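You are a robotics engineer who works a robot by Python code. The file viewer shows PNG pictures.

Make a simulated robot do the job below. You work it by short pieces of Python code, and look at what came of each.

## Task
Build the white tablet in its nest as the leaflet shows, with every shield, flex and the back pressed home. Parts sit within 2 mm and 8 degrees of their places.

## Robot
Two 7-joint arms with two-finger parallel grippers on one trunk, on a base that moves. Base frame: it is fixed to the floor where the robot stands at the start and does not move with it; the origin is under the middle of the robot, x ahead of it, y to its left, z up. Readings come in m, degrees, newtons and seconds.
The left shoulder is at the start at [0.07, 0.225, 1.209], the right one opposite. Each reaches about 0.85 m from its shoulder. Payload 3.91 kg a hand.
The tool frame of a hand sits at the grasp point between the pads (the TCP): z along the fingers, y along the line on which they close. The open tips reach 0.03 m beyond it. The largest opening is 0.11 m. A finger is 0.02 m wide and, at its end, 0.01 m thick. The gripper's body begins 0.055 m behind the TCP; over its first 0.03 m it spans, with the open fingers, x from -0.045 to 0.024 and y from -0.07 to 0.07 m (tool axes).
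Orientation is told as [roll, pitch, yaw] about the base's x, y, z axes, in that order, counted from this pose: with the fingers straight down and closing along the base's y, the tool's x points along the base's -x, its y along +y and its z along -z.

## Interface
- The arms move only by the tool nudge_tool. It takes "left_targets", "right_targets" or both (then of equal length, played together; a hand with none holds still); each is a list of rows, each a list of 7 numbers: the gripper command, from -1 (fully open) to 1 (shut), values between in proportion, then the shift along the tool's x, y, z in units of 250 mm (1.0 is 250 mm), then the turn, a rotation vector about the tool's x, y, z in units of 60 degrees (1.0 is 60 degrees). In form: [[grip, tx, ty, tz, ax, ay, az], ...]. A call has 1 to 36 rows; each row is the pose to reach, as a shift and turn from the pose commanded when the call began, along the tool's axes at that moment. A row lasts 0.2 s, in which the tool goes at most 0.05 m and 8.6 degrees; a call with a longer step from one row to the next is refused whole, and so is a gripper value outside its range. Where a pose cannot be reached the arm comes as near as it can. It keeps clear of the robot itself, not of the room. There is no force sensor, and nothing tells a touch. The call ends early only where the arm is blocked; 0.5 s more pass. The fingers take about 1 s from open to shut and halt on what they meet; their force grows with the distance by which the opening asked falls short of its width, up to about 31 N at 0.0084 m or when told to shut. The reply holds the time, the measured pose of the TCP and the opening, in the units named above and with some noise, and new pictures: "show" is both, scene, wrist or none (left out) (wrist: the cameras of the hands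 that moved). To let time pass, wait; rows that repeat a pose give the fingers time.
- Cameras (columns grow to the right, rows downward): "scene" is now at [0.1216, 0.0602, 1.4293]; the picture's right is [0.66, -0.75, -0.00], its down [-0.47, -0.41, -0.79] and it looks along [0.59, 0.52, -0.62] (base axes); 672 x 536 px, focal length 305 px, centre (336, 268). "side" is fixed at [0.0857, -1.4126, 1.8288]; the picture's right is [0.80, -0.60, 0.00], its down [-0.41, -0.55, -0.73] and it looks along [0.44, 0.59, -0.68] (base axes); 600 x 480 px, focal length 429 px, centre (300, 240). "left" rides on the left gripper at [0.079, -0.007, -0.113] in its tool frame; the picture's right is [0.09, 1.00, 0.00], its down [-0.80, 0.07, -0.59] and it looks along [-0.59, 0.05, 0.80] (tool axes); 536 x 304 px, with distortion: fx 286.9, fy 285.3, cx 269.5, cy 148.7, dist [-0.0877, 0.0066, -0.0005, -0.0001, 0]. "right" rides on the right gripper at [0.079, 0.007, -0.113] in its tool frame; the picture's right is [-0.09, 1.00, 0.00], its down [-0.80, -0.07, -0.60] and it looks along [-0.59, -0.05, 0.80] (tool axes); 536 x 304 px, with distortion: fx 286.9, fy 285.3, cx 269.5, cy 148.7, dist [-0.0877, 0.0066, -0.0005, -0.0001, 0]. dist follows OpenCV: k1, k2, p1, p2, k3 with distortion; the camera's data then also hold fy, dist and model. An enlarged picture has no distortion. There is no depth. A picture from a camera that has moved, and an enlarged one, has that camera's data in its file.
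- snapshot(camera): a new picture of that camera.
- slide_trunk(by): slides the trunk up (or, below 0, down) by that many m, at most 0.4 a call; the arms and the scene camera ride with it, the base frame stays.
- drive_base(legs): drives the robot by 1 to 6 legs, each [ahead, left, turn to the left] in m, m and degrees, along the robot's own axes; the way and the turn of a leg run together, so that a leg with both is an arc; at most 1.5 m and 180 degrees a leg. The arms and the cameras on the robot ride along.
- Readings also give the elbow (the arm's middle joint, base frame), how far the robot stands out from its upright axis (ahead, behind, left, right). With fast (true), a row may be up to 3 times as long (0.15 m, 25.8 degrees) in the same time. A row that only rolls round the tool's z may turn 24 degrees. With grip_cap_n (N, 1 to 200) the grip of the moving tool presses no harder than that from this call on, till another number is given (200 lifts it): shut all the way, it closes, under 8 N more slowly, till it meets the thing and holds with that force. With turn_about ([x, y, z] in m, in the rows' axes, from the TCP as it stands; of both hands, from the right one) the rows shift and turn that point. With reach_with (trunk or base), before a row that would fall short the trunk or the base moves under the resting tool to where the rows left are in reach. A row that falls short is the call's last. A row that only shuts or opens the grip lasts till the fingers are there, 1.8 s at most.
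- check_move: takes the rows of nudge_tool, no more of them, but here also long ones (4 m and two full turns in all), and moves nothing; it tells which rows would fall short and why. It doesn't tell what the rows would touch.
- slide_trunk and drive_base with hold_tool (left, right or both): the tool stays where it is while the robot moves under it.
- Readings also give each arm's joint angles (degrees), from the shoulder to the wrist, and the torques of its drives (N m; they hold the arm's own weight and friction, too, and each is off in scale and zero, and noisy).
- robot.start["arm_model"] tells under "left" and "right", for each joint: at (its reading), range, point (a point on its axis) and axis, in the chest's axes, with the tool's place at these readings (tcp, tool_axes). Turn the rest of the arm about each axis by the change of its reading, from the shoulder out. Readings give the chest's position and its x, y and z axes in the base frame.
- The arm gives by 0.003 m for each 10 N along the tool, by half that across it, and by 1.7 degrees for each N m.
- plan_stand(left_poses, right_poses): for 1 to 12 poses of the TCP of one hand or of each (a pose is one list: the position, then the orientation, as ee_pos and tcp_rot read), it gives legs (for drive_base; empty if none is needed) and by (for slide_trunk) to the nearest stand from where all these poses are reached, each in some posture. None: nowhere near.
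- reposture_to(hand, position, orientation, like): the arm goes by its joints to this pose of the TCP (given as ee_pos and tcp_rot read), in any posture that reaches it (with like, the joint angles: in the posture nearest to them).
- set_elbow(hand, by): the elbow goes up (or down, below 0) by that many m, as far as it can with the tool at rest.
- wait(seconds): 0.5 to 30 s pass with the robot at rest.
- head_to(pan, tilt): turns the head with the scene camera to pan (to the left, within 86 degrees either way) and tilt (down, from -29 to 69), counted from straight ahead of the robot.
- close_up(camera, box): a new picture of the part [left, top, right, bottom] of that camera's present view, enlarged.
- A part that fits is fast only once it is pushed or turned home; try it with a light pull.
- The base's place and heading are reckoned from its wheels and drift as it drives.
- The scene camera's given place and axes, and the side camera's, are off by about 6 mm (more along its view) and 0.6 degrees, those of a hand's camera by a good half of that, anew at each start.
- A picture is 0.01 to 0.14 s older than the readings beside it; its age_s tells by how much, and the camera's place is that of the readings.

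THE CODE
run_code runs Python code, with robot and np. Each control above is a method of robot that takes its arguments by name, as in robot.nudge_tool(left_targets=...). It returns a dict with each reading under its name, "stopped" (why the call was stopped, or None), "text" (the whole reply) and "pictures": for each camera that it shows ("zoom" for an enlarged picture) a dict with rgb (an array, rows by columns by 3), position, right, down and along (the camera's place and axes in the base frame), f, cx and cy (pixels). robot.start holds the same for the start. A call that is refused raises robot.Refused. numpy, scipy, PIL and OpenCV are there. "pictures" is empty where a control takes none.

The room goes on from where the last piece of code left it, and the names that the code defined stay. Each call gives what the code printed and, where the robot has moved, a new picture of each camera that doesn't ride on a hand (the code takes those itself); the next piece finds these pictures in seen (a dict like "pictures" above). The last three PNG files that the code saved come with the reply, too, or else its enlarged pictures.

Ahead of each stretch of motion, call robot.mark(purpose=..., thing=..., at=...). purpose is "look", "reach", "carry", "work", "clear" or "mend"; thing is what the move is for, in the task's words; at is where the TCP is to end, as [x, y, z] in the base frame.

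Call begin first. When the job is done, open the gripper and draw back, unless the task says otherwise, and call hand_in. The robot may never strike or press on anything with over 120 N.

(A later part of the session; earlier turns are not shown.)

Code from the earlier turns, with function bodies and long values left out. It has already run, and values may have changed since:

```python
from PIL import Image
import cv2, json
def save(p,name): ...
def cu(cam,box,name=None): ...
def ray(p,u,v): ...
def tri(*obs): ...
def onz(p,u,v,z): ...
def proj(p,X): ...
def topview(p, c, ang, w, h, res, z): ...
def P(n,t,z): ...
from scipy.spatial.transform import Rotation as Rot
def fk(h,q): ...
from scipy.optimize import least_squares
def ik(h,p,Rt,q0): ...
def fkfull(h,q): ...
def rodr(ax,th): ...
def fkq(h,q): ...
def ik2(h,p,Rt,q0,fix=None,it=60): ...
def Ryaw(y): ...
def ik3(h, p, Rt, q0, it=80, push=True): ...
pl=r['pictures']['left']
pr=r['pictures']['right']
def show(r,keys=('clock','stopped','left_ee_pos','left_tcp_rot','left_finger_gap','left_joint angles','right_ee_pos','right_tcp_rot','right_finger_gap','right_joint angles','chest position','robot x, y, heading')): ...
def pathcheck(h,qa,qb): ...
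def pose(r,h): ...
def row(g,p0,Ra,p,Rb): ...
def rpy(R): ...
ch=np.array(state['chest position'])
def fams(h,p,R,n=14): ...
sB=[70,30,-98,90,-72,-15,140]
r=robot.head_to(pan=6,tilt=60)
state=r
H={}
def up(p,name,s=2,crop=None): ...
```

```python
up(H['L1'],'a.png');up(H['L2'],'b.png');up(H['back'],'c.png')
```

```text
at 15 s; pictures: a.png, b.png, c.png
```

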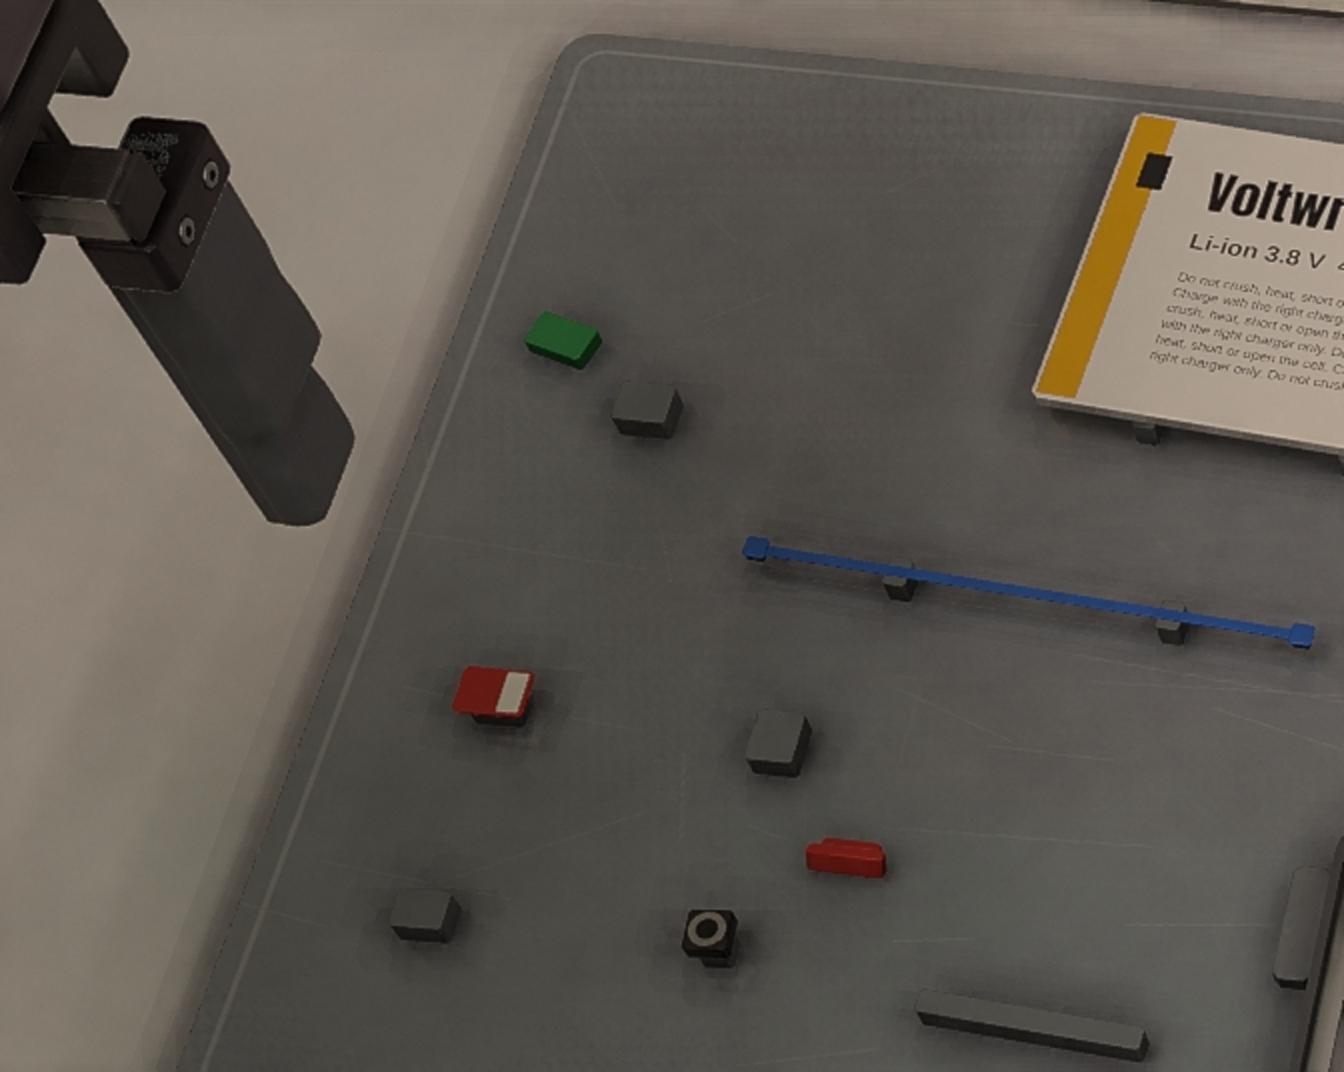

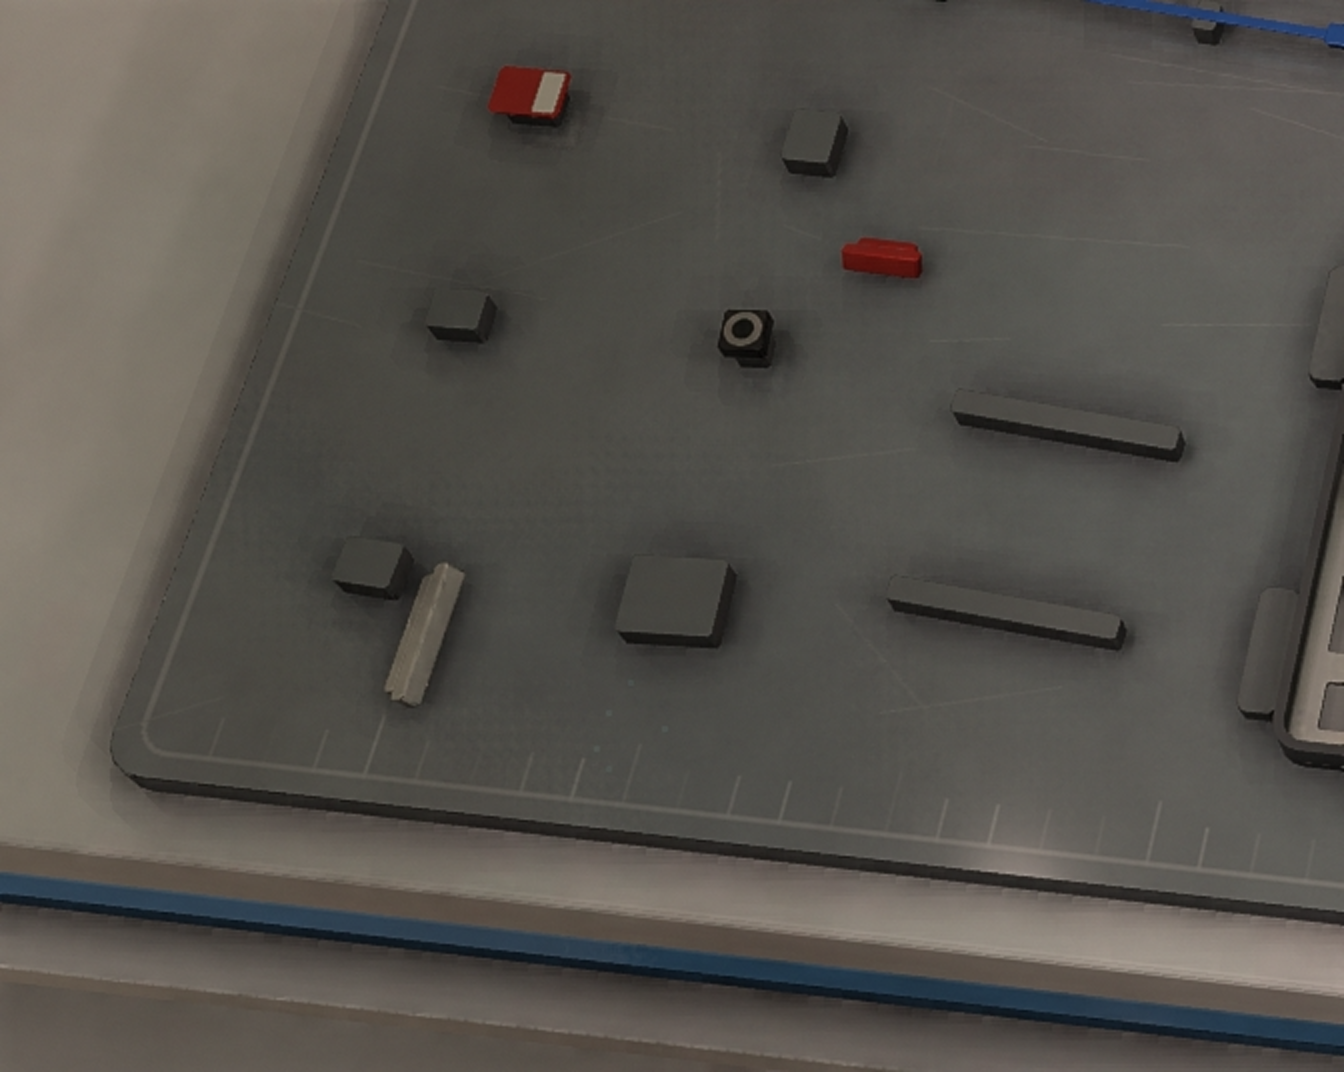

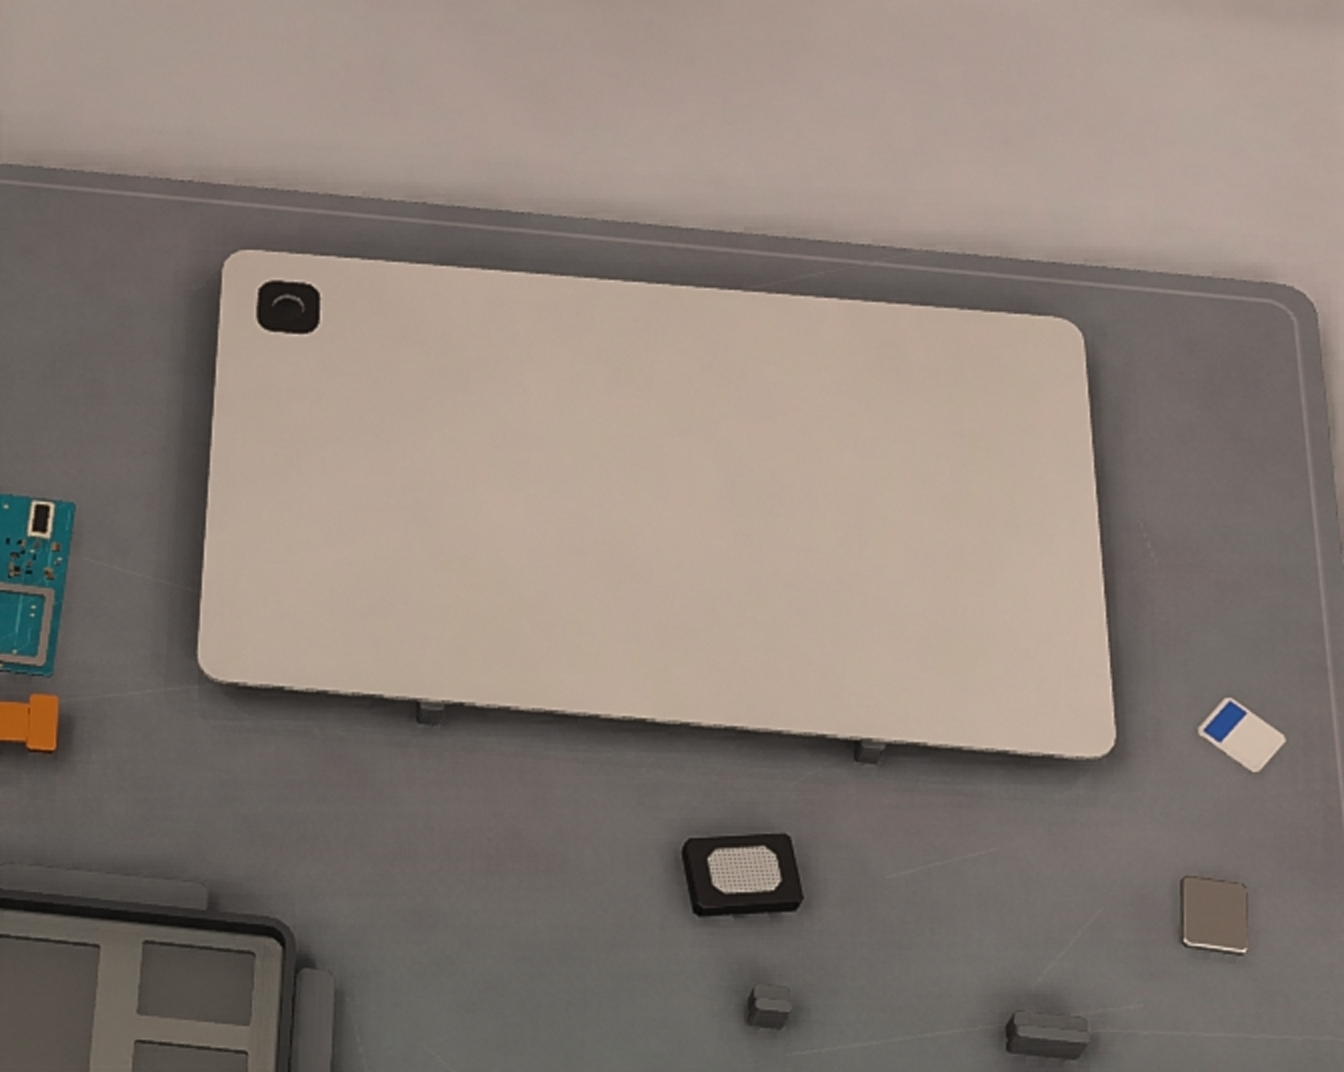

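```python
LF1=cu('scene',[140,125,244,180]);LF2=cu('scene',[200,95,304,180]);LF3=cu('scene',[130,92,234,175])
up(LF1,'a.png',2.5,(0,100,672,440));up(LF2,'b.png',2.4);up(LF3,'c.png',2.4,(0,0,672,300))
```

```text
at 15 s; pictures: a.png, b.png, c.png
```

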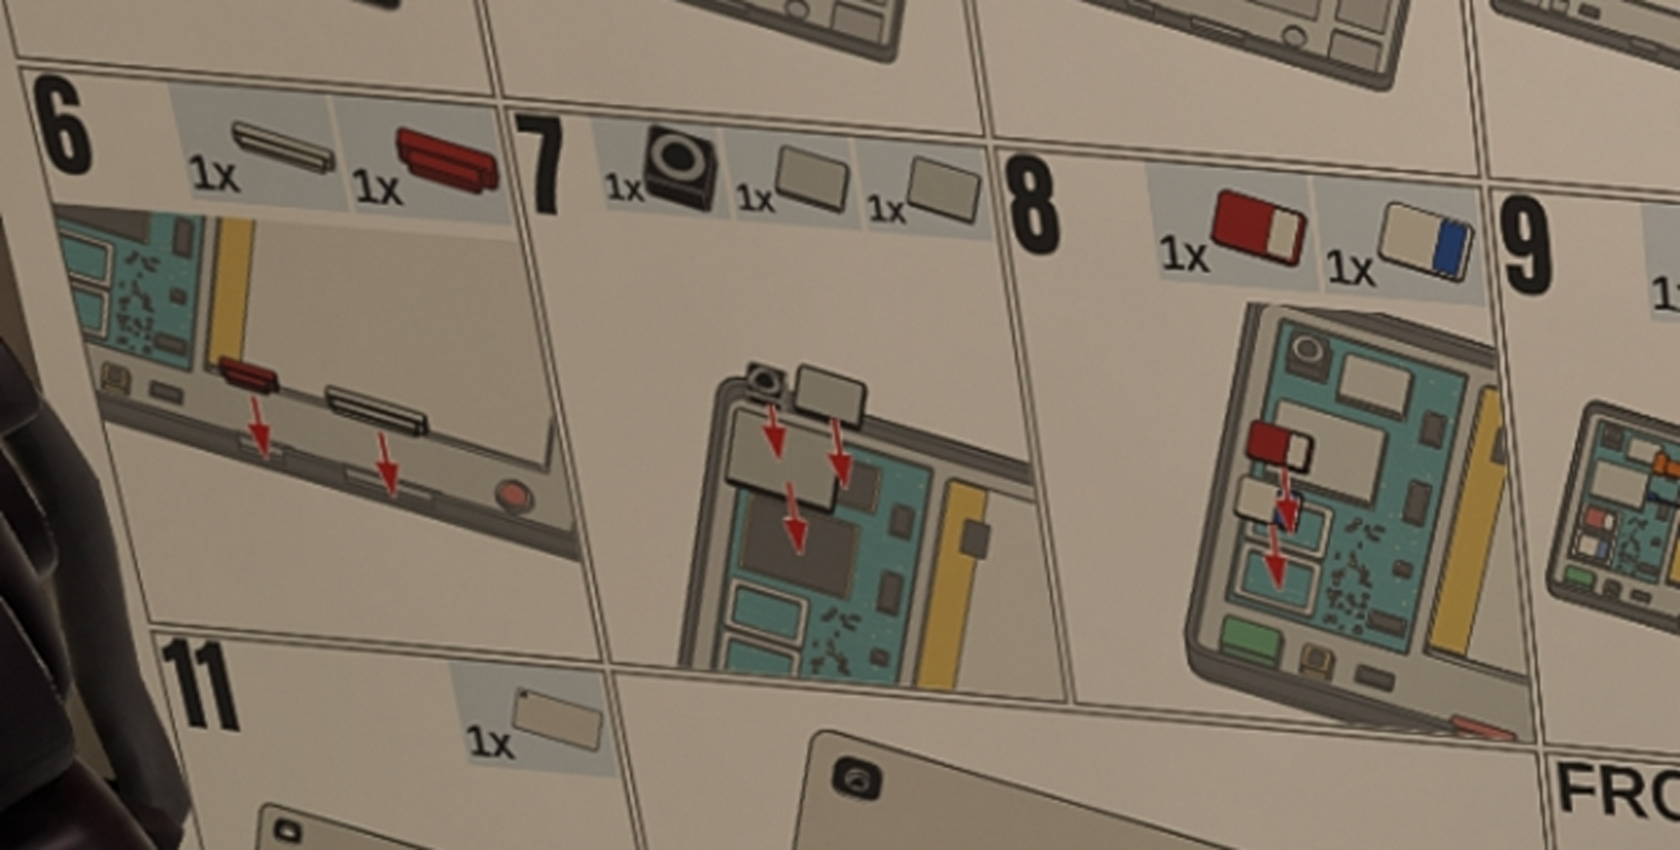

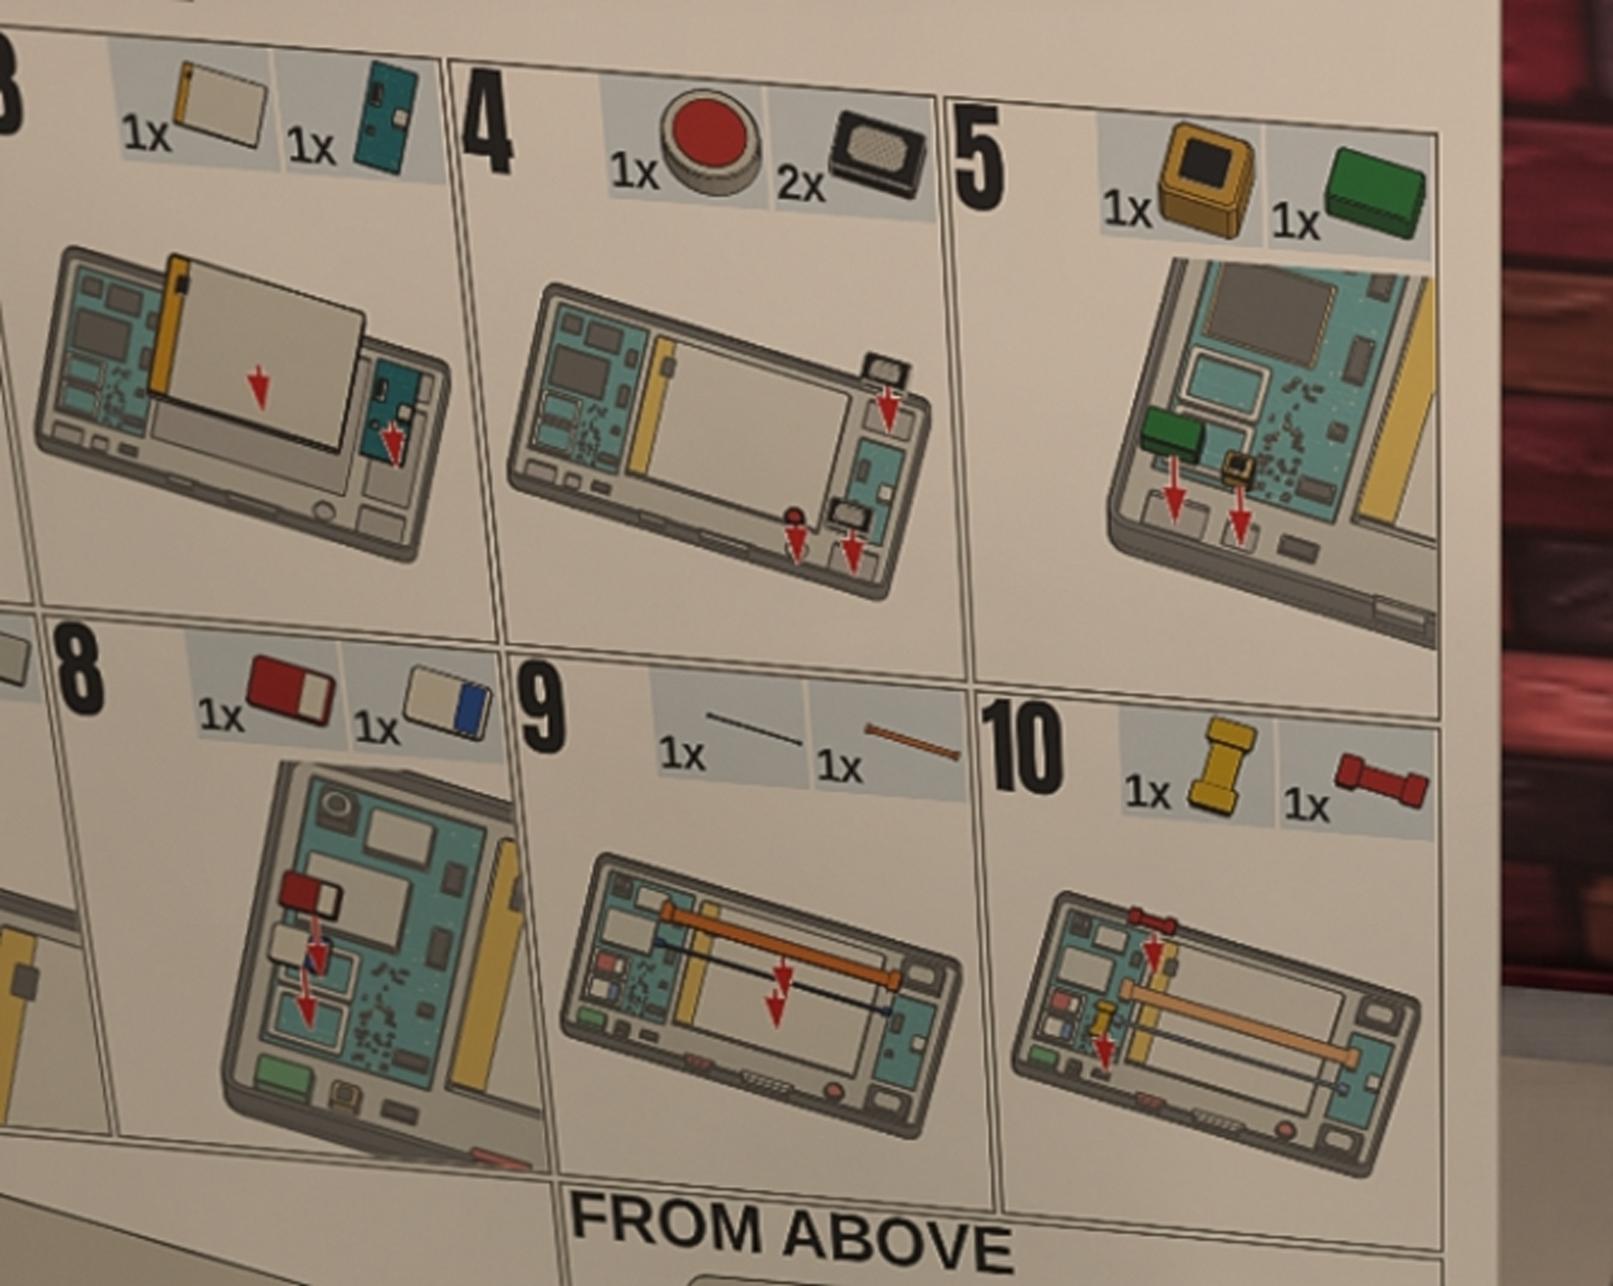

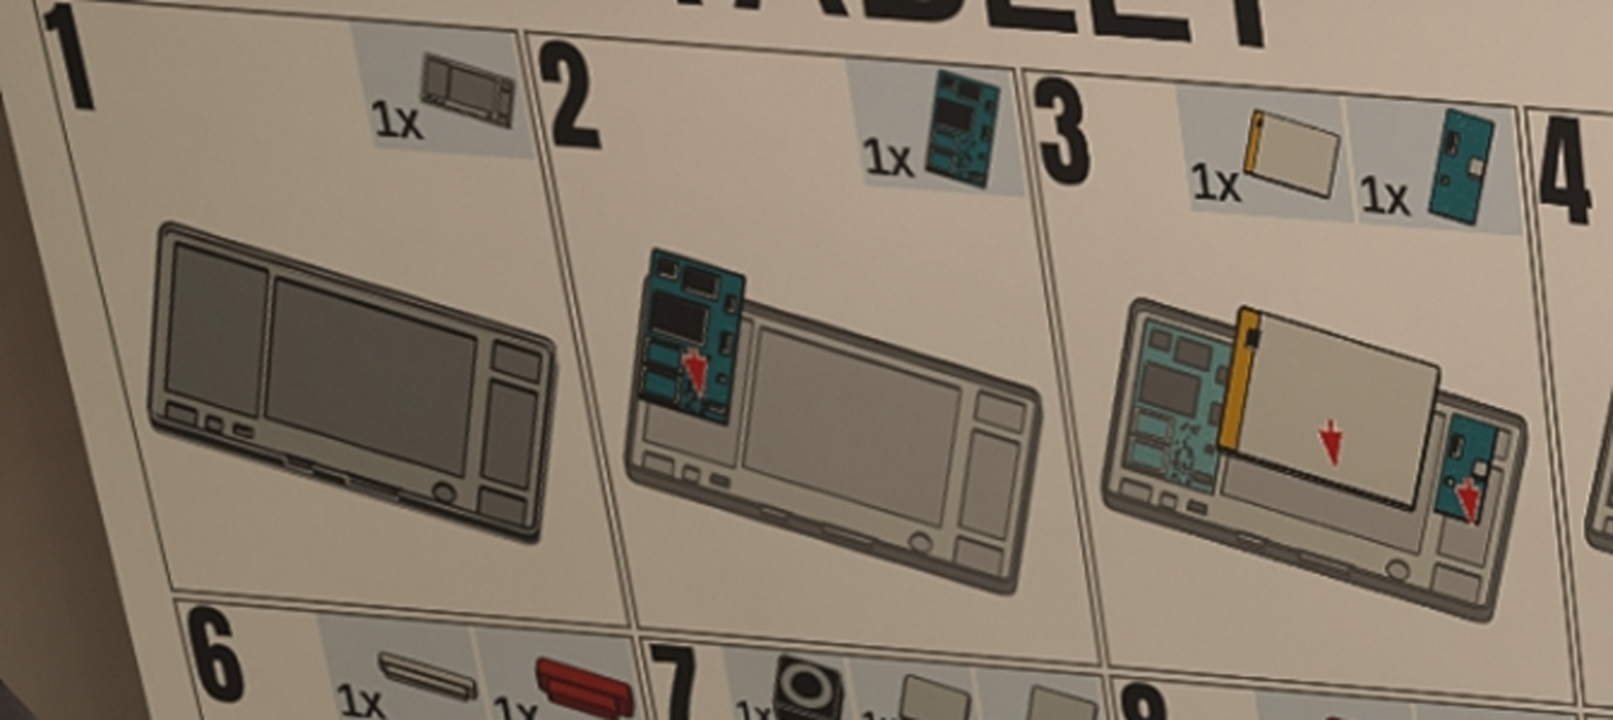

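```python
for cam in ('left','right','scene'):
    Ps=[robot.snapshot(camera=cam)['pictures'][cam] for i in range(8)]
    print(cam);print(np.array([np.r_[p['position'],p['along'],p['right']] for p in Ps]))
    if cam!='scene': up(Ps[0],cam+'.png')
```

```text
left
[[ 0.4467  0.6444  1.1431  0.545   0.2306 -0.8061 -0.3895  0.921   0.0001]
 [ 0.4467  0.6444  1.1431  0.545   0.2306 -0.8061 -0.3895  0.921   0.0001]
 [ 0.4467  0.6444  1.1431  0.545   0.2306 -0.8061 -0.3895  0.921   0.0001]
 [ 0.4467  0.6444  1.1431  0.545   0.2306 -0.8061 -0.3895  0.921   0.0001]
 [ 0.4467  0.6444  1.1431  0.545   0.2306 -0.8061 -0.3895  0.921   0.0001]
 [ 0.4467  0.6444  1.1431  0.545   0.2306 -0.8061 -0.3895  0.921   0.0001]
 [ 0.4467  0.6444  1.1431  0.545   0.2306 -0.8061 -0.3895  0.921   0.0001]
 [ 0.4467  0.6444  1.1431  0.545   0.2306 -0.8061 -0.3895  0.921   0.0001]]
right
[[ 0.6388 -0.0154  1.143   0.5776  0.1302 -0.8059 -0.2209  0.9753 -0.0008]
 [ 0.6388 -0.0154  1.143   0.5776  0.1302 -0.8059 -0.2209  0.9753 -0.0008]
 [ 0.6388 -0.0154  1.143   0.5776  0.1302 -0.8059 -0.2209  0.9753 -0.0008]
 [ 0.6388 -0.0154  1.143   0.5776  0.1302 -0.8059 -0.2209  0.9753 -0.0008]
 [ 0.6388 -0.0154  1.143   0.5776  0.1302 -0.8059 -0.2209  0.9753 -0.0008]
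 [ 0.6388 -0.0154  1.143   0.5776  0.1302 -0.8059 -0.2209  0.9753 -0.0008]
 [ 0.6388 -0.0154  1.143   0.5776  0.1302 -0.8059 -0.2209  0.9753 -0.0008]
 [ 0.6388 -0.0154  1.143   0.5776  0.1302 -0.8059 -0.2209  0.9753 -0.0008]]
scene
[[ 0.3205  0.2302  1.5262  0.453   0.2007 -0.8686  0.4047 -0.9144 -0.0002]
 [ 0.3205  0.2302  1.5262  0.453   0.2007 -0.8686  0.4047 -0.9144 -0.0002]
 [ 0.3205  0.2302  1.5262  0.453   0.2007 -0.8686  0.4047 -0.9144 -0.0002]
 [ 0.3205  0.2302  1.5262  0.453   0.2007 -0.8686  0.4047 -0.9144 -0.0002]
 [ 0.3205  0.2302  1.5262  0.453   0.2007 -0.8686  0.4047 -0.9144 -0.0002]
 [ 0.3205  0.2302  1.5262  0.453   0.2007 -0.8686  0.4047 -0.9144 -0.0002]
 [ 0.3205  0.2302  1.5262  0.453   0.2007 -0.8686  0.4047 -0.9144 -0.0002]
 [ 0.3205  0.2302  1.5262  0.453   0.2007 -0.8686  0.4047 -0.9144 -0.0002]]
at 15 s; pictures: left.png, right.png
```

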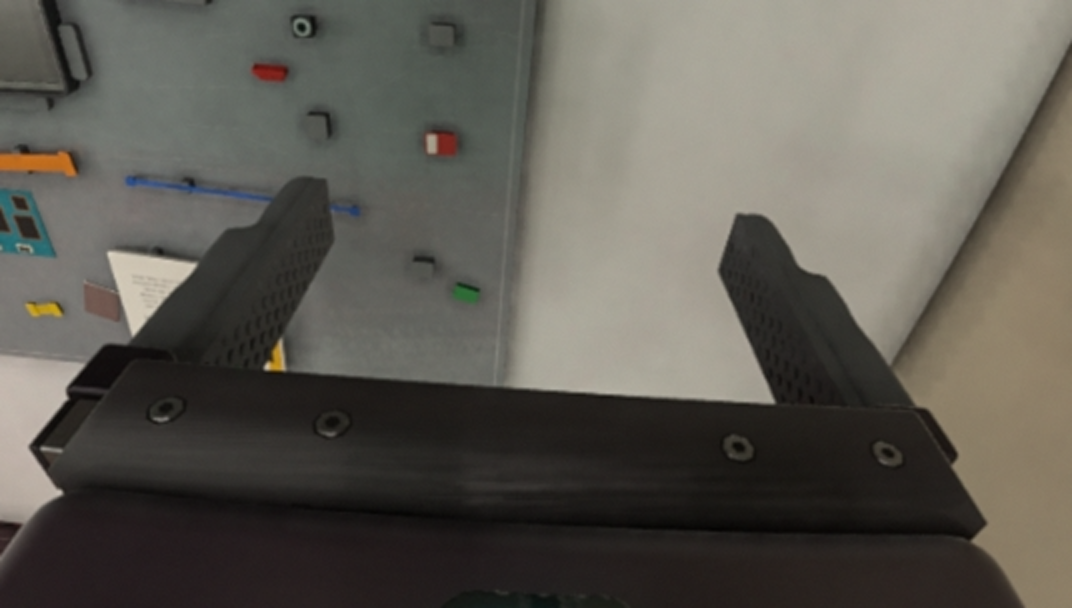

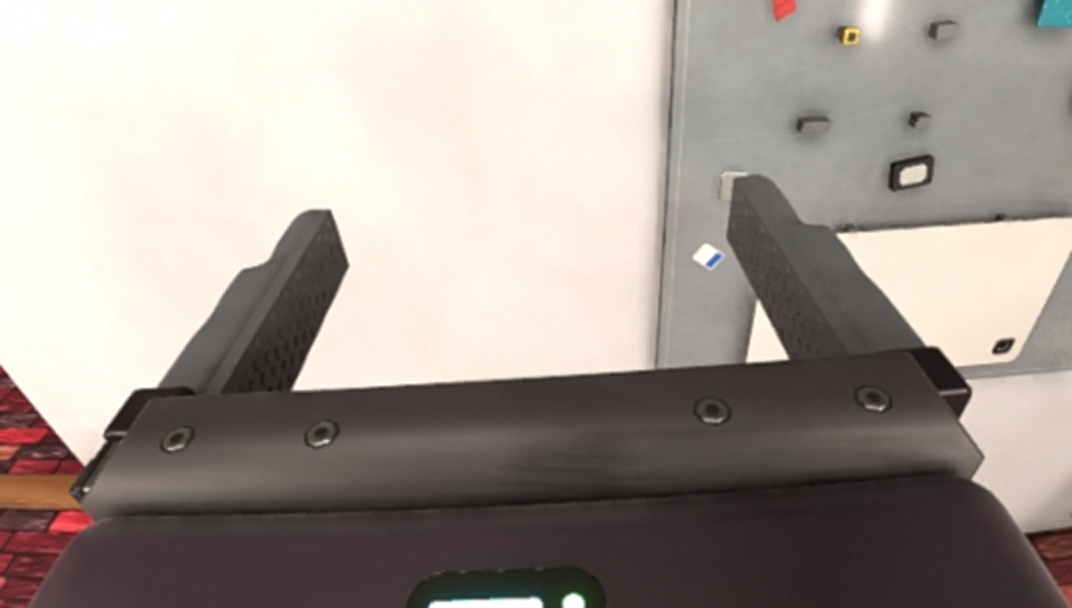

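```python
show(state)
def camR(p): 
    M=np.c_[p['right'],p['down'],p['along']];U,_,Vt=np.linalg.svd(M);return U@Vt
for h,pp in (('left',pl),('right',pr)):
    for st,p in ((robot.start,pp),(state,robot.snapshot(camera=h)['pictures'][h])):
        x,R=pose(st,h);print(h,R.T@(p['position']-x),(R.T@camR(p)).T.ravel())
FT={}
for h,bs in (('left',((160,105),(372,122))),('right',((165,120),(375,103)))):
    for i,(u,v) in enumerate(bs):
        FT[h,i]=cu(h,[u-44.6,v-25.3,u+44.6,v+25.3]);print(FT[h,i]['f'])
def gam(im,g=0.55): return (255*(im/255.)**g).astype(np.uint8)
im=np.vstack([np.hstack([gam(FT[h,i]['rgb']) for i in (0,1)]) for h in ('left','right')]);up(im,'a.png',1.5)
```

```text
clock 15.2
stopped None
left_ee_pos [0.5192, 0.6751, 1.0284]
left_tcp_rot [0.0, 0.1, 18.0]
left_finger_gap 0.1101
left_joint angles [108.0, 67.2, -120.6, 101.7, -75.0, 4.0, 123.1]
right_ee_pos [0.7167, 0.0039, 1.0282]
right_tcp_rot [0.0, 0.2, 17.9]
right_finger_gap 0.1101
right_joint angles [111.0, 65.4, -124.0, 109.5, -73.2, 3.1, 132.0]
chest position [0.2072, 0.1865, 1.3367]
robot x, y, heading [0.2056, 0.1834, 18.0]
left [ 0.0781 -0.0069 -0.1126] [ 0.0882  0.9961 -0.001  -0.8007  0.0703 -0.595  -0.5926  0.0533  0.8037]
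left [ 0.0786 -0.0068 -0.1146] [ 0.0859  0.9963  0.0001 -0.8021  0.0692 -0.5932 -0.591   0.0509  0.8051]
right [ 0.0793  0.0057 -0.1131] [-0.0867  0.9962 -0.0022 -0.8026 -0.0712 -0.5923 -0.5902 -0.0496  0.8057]
right [ 0.0805  0.0056 -0.1145] [-0.0896  0.996   0.0004 -0.8006 -0.0717 -0.5949 -0.5925 -0.0536  0.8038]
1638.3
1651.5
1651.5
1641.6
at 15 s; pictures: a.png
```

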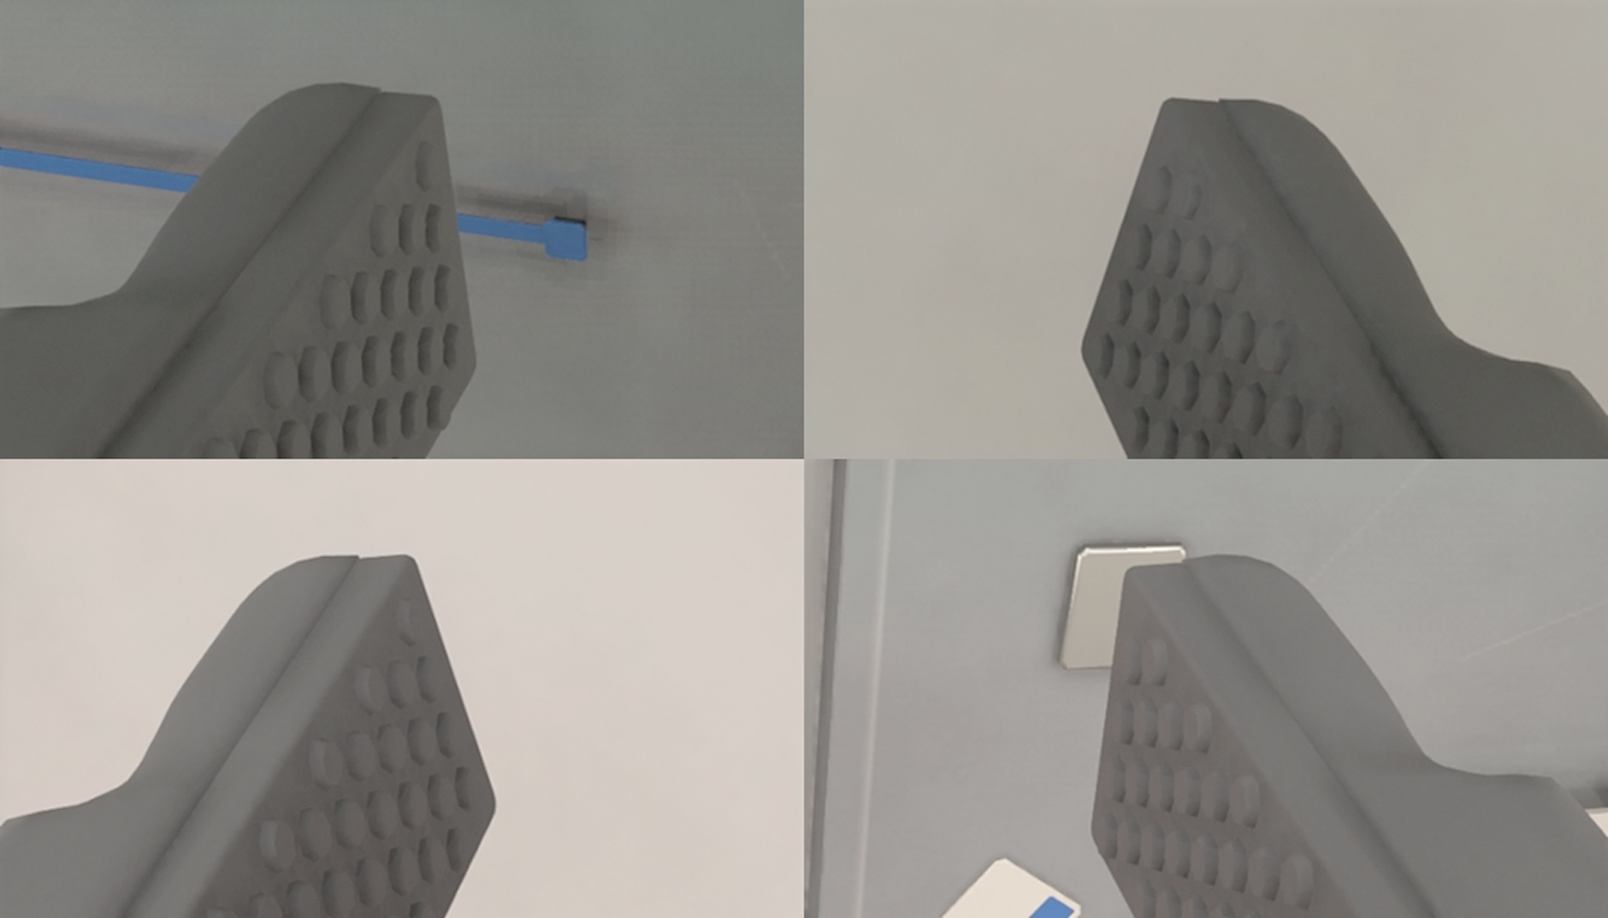

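```python
lib=r'''
HEAD=17.9
_a=np.radians(HEAD)
WB=np.array([[np.sin(_a),-np.cos(_a),0],[np.cos(_a),np.sin(_a),0],[0,0,1]])  # base->work rotation
def b2w(x): return WB@np.array(x,float)*1000
def w2b(x): return WB.T@np.array(x,float)/1000
def Rz(d): return Rot.from_euler('z',d,degrees=True).as_matrix()
RW0=np.array([[0,-1.,0],[-1,0,0],[0,0,-1]])   # tool axes (columns) in work frame at yaw 0
def Rw(yaw,tx=0,ty=0): return Rz(yaw)@RW0@Rot.from_rotvec(np.radians([tx,ty,0])).as_matrix()
def _mount(s):
    c,sn=np.cos(np.radians(5)),np.sin(np.radians(5))*s;t=np.radians(36.37)
    r=np.array([sn,c,0]);al=np.array([-np.sin(t)*c,np.sin(t)*sn,np.cos(t)])
    return np.c_[r,np.cross(al,r),al],np.array([79.,-6.9*s,-113.1])
MOUNT={'left':_mount(1),'right':_mount(-1)}
class Pic:
    def __init__(s,cam,p):
        s.cam=cam;s.rgb=p['rgb'];s.f=p['f'];s.fy=p.get('fy',p['f']);s.cx=p['cx']-.5;s.cy=p['cy']-.5
        s.dist=np.array(p['dist'],float) if p.get('dist') is not None else None
        s.Rg=WB@camR(p);s.tg=b2w(p['position'])
    def pose(s,D=None):
        d=(D or DELTA)[s.cam];return s.Rg@Rot.from_rotvec(d[3:]/1000).as_matrix(),s.tg+s.Rg@d[:3]
    def tool(s):
        Rm,tm=MOUNT[s.cam];R=s.Rg@Rm.T;return s.tg-R@tm,R
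    def proj(s,X,D=None):
        R,t=s.pose(D);Y=(np.atleast_2d(X)-t)@R;x=Y[:,0]/Y[:,2];y=Y[:,1]/Y[:,2]
        if s.dist is not None:
            k=s.dist;r2=x*x+y*y;g=1+k[0]*r2+k[1]*r2*r2
            x,y=x*g+2*k[2]*x*y+k[3]*(r2+2*x*x),y*g+k[2]*(r2+2*y*y)+2*k[3]*x*y
        return np.stack([x*s.f+s.cx,y*s.fy+s.cy],1)
    def ray(s,u,v,D=None):
        R,t=s.pose(D);x=(u-s.cx)/s.f;y=(v-s.cy)/s.fy
        if s.dist is not None:
            x,y=cv2.undistortPoints(np.array([[[u,v]]],float),np.array([[s.f,0,s.cx],[0,s.fy,s.cy],[0,0,1]]),s.dist)[0,0]
        d=R@np.array([x,y,1]);return t,d/np.linalg.norm(d)
    def onz(s,u,v,z,D=None):
        o,d=s.ray(u,v,D);return o+d*(z-o[2])/d[2]
    def top(s,c,w,h,res,z,ang=0):
        W=int(round(w/res));Hh=int(round(h/res));jj,ii=np.meshgrid(np.arange(W),np.arange(Hh));R=Rz(ang)
        X=np.array([c[0],c[1],z])+((jj-W/2)*res)[...,None]*R[:,0]-((ii-Hh/2)*res)[...,None]*R[:,1]
        uv=s.proj(X.reshape(-1,3)).reshape(Hh,W,2).astype(np.float32)
        return cv2.remap(s.rgb,uv[...,0],uv[...,1],cv2.INTER_CUBIC)
def snap(cam): return Pic(cam,robot.snapshot(camera=cam)['pictures'][cam])
SZ={'scene':(672,536),'side':(600,480),'left':(536,304),'right':(536,304)}
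def zoompx(cam,u,v,k=6):
    W,Hh=SZ[cam];w=W/k/2;h=Hh/k/2;u=float(np.clip(u,w,W-w));v=float(np.clip(v,h,Hh-h))
    return Pic(cam,robot.close_up(camera=cam,box=[u-w,v-h,u+w,v+h])['pictures']['zoom'])
def zoom(cam,X,k=6,s=None):
    u,v=(s or snap(cam)).proj(X)[0];return zoompx(cam,u+.5,v+.5,k)
def tri2(*obs):
    A=np.zeros((3,3));b=np.zeros(3);R=[]
    for p,u,v in obs:
        o,d=p.ray(u,v);M=np.eye(3)-np.outer(d,d);A+=M;b+=M@o;R.append((o,M))
    X=np.linalg.solve(A,b);return X,np.array([np.linalg.norm(M@(X-o)) for o,M in R])
def sv(im,name,s=1):
    if isinstance(im,Pic): im=im.rgb
    if s!=1: im=cv2.resize(im,None,fx=s,fy=s,interpolation=cv2.INTER_CUBIC)
    Image.fromarray(im).save(name)
def grid(im,c,res,step=10,ang=0):
    im=np.ascontiguousarray(im.copy());Hh,W=im.shape[:2];ov=im.copy()
    for u in np.arange(np.ceil((c[0]-W/2*res)/step)*step,c[0]+W/2*res,step):
        j=int(round((u-c[0])/res+W/2));cv2.line(ov,(j,0),(j,Hh),(0,255,255),1);cv2.putText(im,f'{u:.0f}',(j+2,12),0,.4,(255,255,0),1);cv2.putText(ov,f'{u:.0f}',(j+2,12),0,.4,(255,255,0),1)
    for v in np.arange(np.ceil((c[1]-Hh/2*res)/step)*step,c[1]+Hh/2*res,step):
        i=int(round(-(v-c[1])/res+Hh/2));cv2.line(ov,(0,i),(W,i),(0,255,255),1);cv2.putText(im,f'{v:.0f}',(2,i-2),0,.4,(255,255,0),1);cv2.putText(ov,f'{v:.0f}',(2,i-2),0,.4,(255,255,0),1)
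    return cv2.addWeighted(im,.75,ov,.25,0)
'''
exec(lib)
DELTA={c:np.zeros(6) for c in SZ}
for h in ('left','right'):
    s=snap(h);x,R=s.tool();print(h,w2b(x),x,rpy(WB.T@R))
FTP={k:Pic(k[0],v) for k,v in FT.items()}
# tip corners read in the 1.5x montage: near (x=+w) and far (x=-w)
obs={('left',0):((439,96),(477,364)),('left',1):((1166-804,97),(1080-804,352)),('right',0):((412,554-459),(497,806-459)),('right',1):((1127-804,567-459),(1090-804,838-459))}
for (h,i),cs in obs.items():
    p=FTP[h,i];x,R=p.tool();y=(-1 if i==0 else 1)*55.05
    for (u,v),xx in zip(cs,(10,-10)):
        o,d=p.ray((u+.5)/1.5-.5,(v+.5)/1.5-.5);o=R.T@(o-x);d=R.T@d
        print(h,i,'at z=30:',o+d*(30-o[2])/d[2],' at y:',o+d*(y-o[1])/d[1])
```

```text
left [0.5196 0.6752 1.0299] [-482.8421  701.9621 1029.8793] [-0.002170236865398545, 0.08742142099427333, 17.92554134860757]
right [0.716  0.002  1.0298] [ 218.1604  681.9924 1029.81  ] [-0.037693963341751915, 0.06865235658525087, 17.76046109940622]
left 0 at z=30: [  9.1732 -58.7629  30.    ]  at y: [ 14.1721 -55.05    19.7555]
left 0 at z=30: [-10.2782 -58.8257  30.    ]  at y: [ -3.7865 -55.05    19.5947]
left 1 at z=30: [ 8.4612 55.3437 30.    ]  at y: [ 8.794  55.05   29.3247]
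left 1 at z=30: [-11.4191  55.2047  30.    ]  at y: [-11.1939  55.05    29.6436]
right 0 at z=30: [ 10.1388 -57.8902  30.    ]  at y: [ 13.1575 -55.05    23.7269]
right 0 at z=30: [ -9.257  -57.9362  30.    ]  at y: [ -5.3283 -55.05    23.6299]
right 1 at z=30: [ 9.9441 53.9926 30.    ]  at y: [ 8.3936 55.05   33.213 ]
right 1 at z=30: [-9.6206 53.792  30.    ]  at y: [-11.9981  55.05    33.8392]
at 15 s; pictures: none, as the robot has not moved
```

```python
HP={k:Pic('scene',v) for k,v in H.items()}
def mosaic(pics,c,w,h,res,z):
    out=None
    for p in pics:
        im=p.top(c,w,h,res,z)
        m=cv2.erode((im.sum(2)>0).astype(np.uint8),np.ones((7,7)))>0
        if out is None: out=im*0
        fill=m&(out.sum(2)==0);out[fill]=im[fill]
    return out
c=(-165,730);im=mosaic(HP.values(),c,680,360,.4,850);sv(grid(gam(im,.8),c,.4,20),'a.png')
```

```text
at 15 s; pictures: a.png
```

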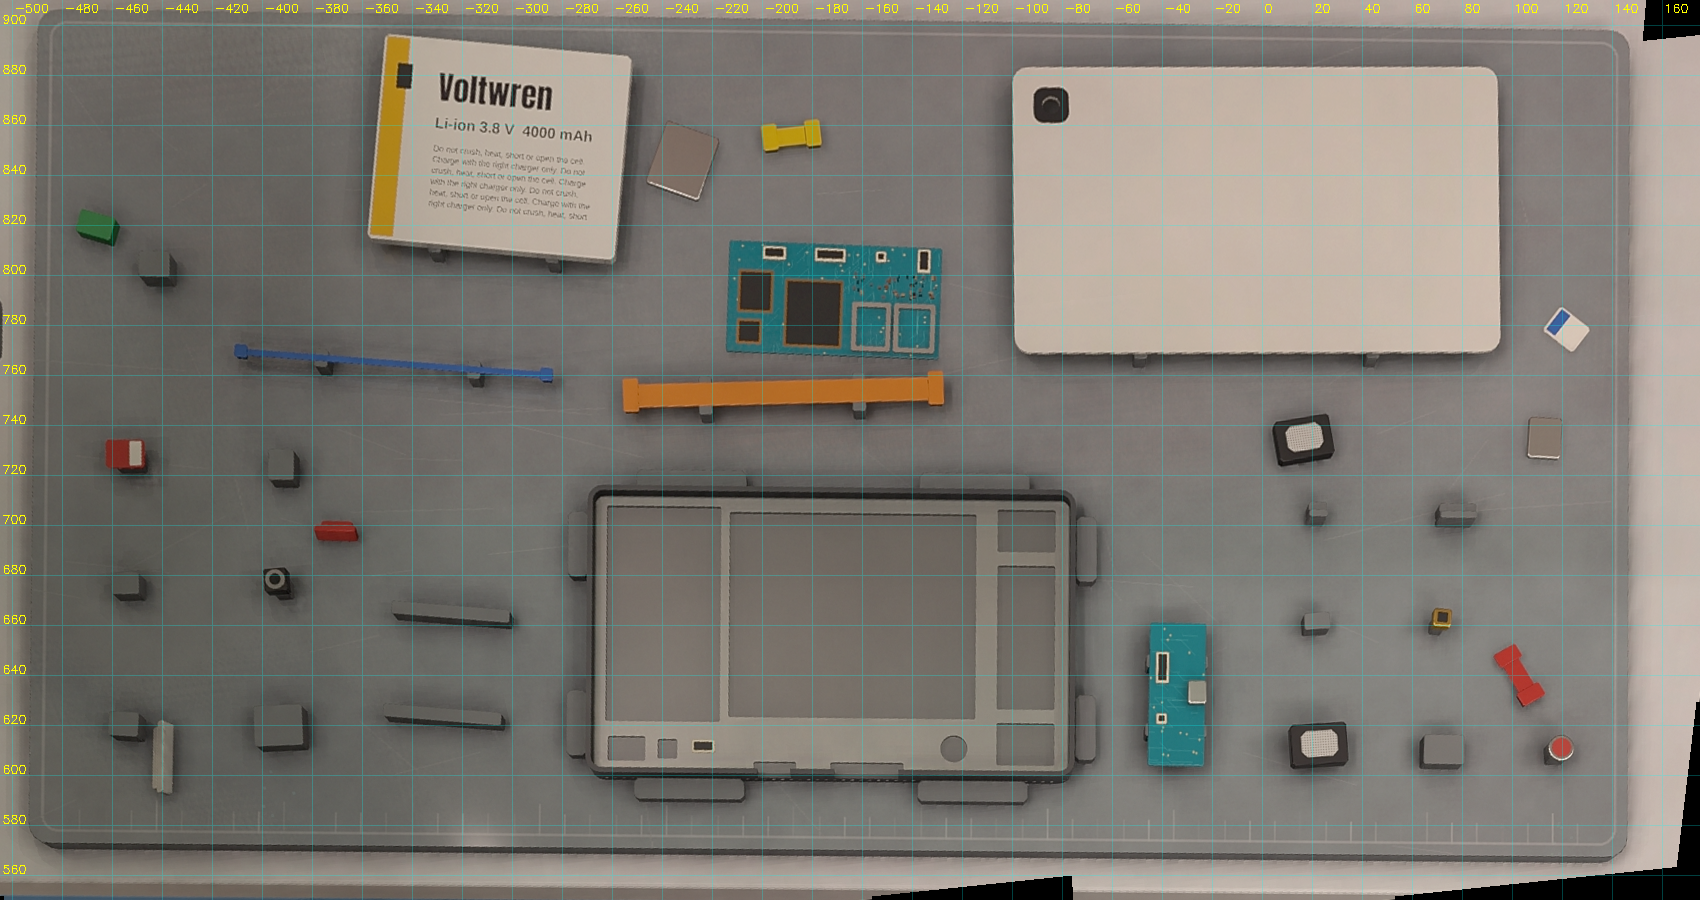

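```python
lib2=r'''
def feat(im,sig):
    lab=cv2.cvtColor(im,cv2.COLOR_RGB2LAB).astype(np.float32)
    lab=cv2.GaussianBlur(lab,(0,0),sig);return lab
def subpk(R):
    i,j=np.unravel_index(np.argmax(R),R.shape)
    if 0<i<R.shape[0]-1 and 0<j<R.shape[1]-1:
        di=.5*(R[i-1,j]-R[i+1,j])/(R[i-1,j]-2*R[i,j]+R[i+1,j]);dj=.5*(R[i,j-1]-R[i,j+1])/(R[i,j-1]-2*R[i,j]+R[i,j+1])
        return i+di,j+dj,R[i,j]
    return i,j,-1
def gfeat(im,sig):
    l=feat(im,sig);g=np.sqrt((cv2.Sobel(l,-1,1,0)**2+cv2.Sobel(l,-1,0,1)**2).sum(2));return np.sqrt(g+1).astype(np.float32)
def match(ref,Xr,p,X,size,srch=6,res=.1,sig=.35):
    w,h=size if hasattr(size,'__len__') else (size,size)
    T=gfeat(ref.top(Xr,w,h,res,Xr[2]),sig/res);I=gfeat(p.top(X,w+2*srch,h+2*srch,res,X[2]),sig/res)
    R=cv2.matchTemplate(I,T,cv2.TM_CCOEFF_NORMED);i,j,sc=subpk(R)
    Y=np.array([X[0]+(j-(R.shape[1]-1)/2)*res,X[1]-(i-(R.shape[0]-1)/2)*res,X[2]]);return p.proj(Y)[0],sc,Y
def inpic(p,X,m=20):
    u,v=p.proj(X)[0];Hh,W=p.rgb.shape[:2];R,t=p.pose();return (np.array(X)-t)@R[:,2]>0 and m<u<W-m and m<v<Hh-m
FE={};OBS=[]
def addfeat(name,u,v,z,size,z0=850,pics=None):
    X0=np.array([u,v,z0],float);ps=pics or list(HP.values())
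    p=min(ps,key=lambda p:np.abs((p.proj(X0)[0]-np.array(p.rgb.shape[1::-1])/2)/np.array(p.rgb.shape[1::-1])).max())
    px=p.proj(X0)[0];FE[name]=dict(ref=p,px=px,size=size,X=p.onz(*px,z))
def refX(name):
    f=FE[name];return f['ref'].onz(*f['px'],f['X'][2])
def observe(cam,names,srch=6,minsc=.5,k=6):
    s=snap(cam);out=[]
    for n in names:
        X=FE[n]['X']
        if not inpic(s,X,4): continue
        p=zoom(cam,X,k,s);px,sc,Y=match(FE[n]['ref'],refX(n),p,X,FE[n]['size'],srch)
        print(f'{cam} {n} sc {sc:.2f} d {np.round(Y-X,2)[:2]}','' if sc>minsc else 'DROP')
        if sc>minsc: OBS.append(dict(n=n,p=p,px=px))
        out.append(p.top(Y,24,24,.12,X[2]))
    return out
def rematch(srch=1.5):
    for o in OBS:
        n=o['n'];X=o['p'].onz(*o['px'],FE[n]['X'][2]);px,sc,Y=match(FE[n]['ref'],refX(n),o['p'],X,FE[n]['size'],srch)
        if sc>.4:o['px']=px
TIP=[]
def bundle(verbose=True):
    global DELTA,TIPW,TIPZ
    names=sorted({o['n'] for o in OBS});cams=['scene','left','right']
    def unp(x): 
        D=dict(DELTA);D.update({c:x[6*i:6*i+6] for i,c in enumerate(cams)});return D,x[18:20],x[20:].reshape(-1,3)
    def res(x,split=False):
        D,tp,X=unp(x);Xd=dict(zip(names,X));r=[]
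        def err(p,px,X,s):
            return (p.proj(X,D)[0]-px)/p.f*np.linalg.norm(X-p.tg)/s
        for n in names: r.append(err(FE[n]['ref'],FE[n]['px'],Xd[n],.15))
        for o in OBS: r.append(err(o['p'],o['px'],Xd[o['n']],.12))
        for p,px,sx,y in TIP:
            t,R=p.tool();r.append(err(p,px,t+R@np.array([sx*tp[0],y,tp[1]]),.1))
        if split: return r
        pr=[D['scene']/np.array([6,6,9,10,10,10]),D['left']/np.array([3,3,5,6,6,6]),D['right']/np.array([3,3,5,6,6,6]),[(tp[0]-9.7)/.5,(tp[1]-30)/.5]]
        return np.concatenate(r+pr)
    x0=np.r_[np.concatenate([DELTA[c] for c in cams]),TIPW,TIPZ,np.concatenate([FE[n]['X'] for n in names])]
    s=least_squares(res,x0,loss='soft_l1',f_scale=2,x_scale=1,max_nfev=40)
    DELTA,tp,X=unp(s.x);TIPW,TIPZ=tp
    sd=np.sqrt(np.diag(np.linalg.inv(s.jac.T@s.jac)))
    for n,x in zip(names,X): FE[n]['X']=x
    for i,c in enumerate(cams): print(c,DELTA[c].round(2),'sd',sd[6*i:6*i+6].round(2))
    print('tip',tp.round(2),sd[18:20].round(2))
    r=res(s.x,True);print('rms',np.sqrt(np.mean(np.square(r))).round(2),'worst',[(o['n'],o['p'].cam,np.round(e,1)) for o,e in zip(OBS,r[len(names):]) if np.linalg.norm(e)>3],'tips',np.round(r[len(names)+len(OBS):],1).ravel())
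    if verbose:
        for i,n in enumerate(names): print(n,X[i].round(2),sd[20+3*i:23+3*i].round(2))
def tile(ims,n=6):
    ims=list(ims);ims+=[ims[0]*0]*(-len(ims)%n);return np.vstack([np.hstack(ims[i:i+n]) for i in range(0,len(ims),n)])
TIPW,TIPZ=9.7,30
'''
exec(lib2)
def g2(x,y): return (-165+(x-850)*.4,730-(y-450)*.4)
for n,(x,y,z,sz) in {'rcard':(128,453,866,(19,15)),'camring':(275,579,870,8.5),'coaxR':(546,375,866,9),'oflexL':(631,395,866,(12,18)),'oflexR':(935,388,866,(12,18)),'yflex':(791,136,858,(28,16)),'bchipS':(749,331,858,14),'bconn1':(774,253,858,(13,9)),'bconn2':(830,254,858,(15,9)),'bconn4':(924,261,858,(9,13)),'bslots':(893,328,858,(36,22)),'bchipL':(813,313,858,(28,31)),
 'bcard':(1567,329,857,22),'spkF':(1304,437,868,(19,15)),'spkN':(1320,743,868,(19,15)),'gold':(1442,617,868,7),'motor':(1561,747,868,11),'bump':(1051,105,866,18),'rflex':(1519,676,858,(24,28)),'subc1':(1162,667,866,(9,15)),'subc2':(1161,718,866,8),'nconn':(703,746,861,(12,8)),'nround':(953,748,861,14),'nsq':(667,748,861,11),'ngreen':(627,748,861,(18,12)),'nribF':(725,513,861,(16,8)),'nribN':(724,719,861,(16,10)),'nribR':(997,558,861,(12,16)),'nribR2':(997,717,861,(12,16)),'volt':(495,92,868,(50,18)),'battxt':(510,190,868,(50,20))}.items():
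    addfeat(n,*g2(x,y),z,sz)
for (h,i),cs in obs.items():
    for (u,v),sx in zip(cs,(1,-1)): TIP.append((FTP[h,i],np.array([(u+.5)/1.5-.5,(v+.5)/1.5-.5]),sx,(-1 if i==0 else 1)*55.05))
o1=observe('left',['rcard','camring','coaxR','oflexL','yflex','bchipS','bconn1'],srch=14,k=4)
o2=observe('right',['bcard','spkF','gold','bump'],srch=14,k=4)
sv(tile(o1+o2),'a.png')
bundle()
```

```text
left rcard sc 0.88 d [11.73 13.84] 
left coaxR sc 0.39 d [ 6.67 -4.22] DROP
left oflexL sc 0.35 d [ 11.68 -11.19] DROP
left yflex sc 0.20 d [-9.74  0.67] DROP
left bchipS sc 0.41 d [-11.45  -2.1 ] DROP
left bconn1 sc 0.51 d [12.41 -8.01] 
right bcard sc -1.00 d [12.1 14. ] DROP
right spkF sc 0.28 d [12.85 -0.18] DROP
right bump sc 0.24 d [-6.43  6.48] DROP
scene [ 3.72  1.09 19.87 -6.72  7.27 59.69] sd [ 6.4   4.95 16.08  6.43 10.88 12.36]
left [ 2.34 -1.97  4.92 -4.13 -1.84 -7.62] sd [0.89 0.88 0.44 5.31 4.95 1.17]
right [ 1.73 -0.13  2.45  0.07  1.86 -1.99] sd [0.9  0.86 0.44 5.05 4.98 1.14]
tip [ 9.56 29.86] [0.04 0.5 ]
rms 0.51 worst [] tips [-0.1 -1.3  0.3  1.1 -0.2  0.4  0.  -0.3 -0.1 -0.2 -0.   0.1 -0.8  0.8  1.  -0.7]
bconn1 [-181.61  800.92  853.19] [9.36 5.73 9.22]
rcard [-435.22  738.    858.9 ] [ 3.3   8.65 21.17]
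at 15 s; pictures: a.png
```

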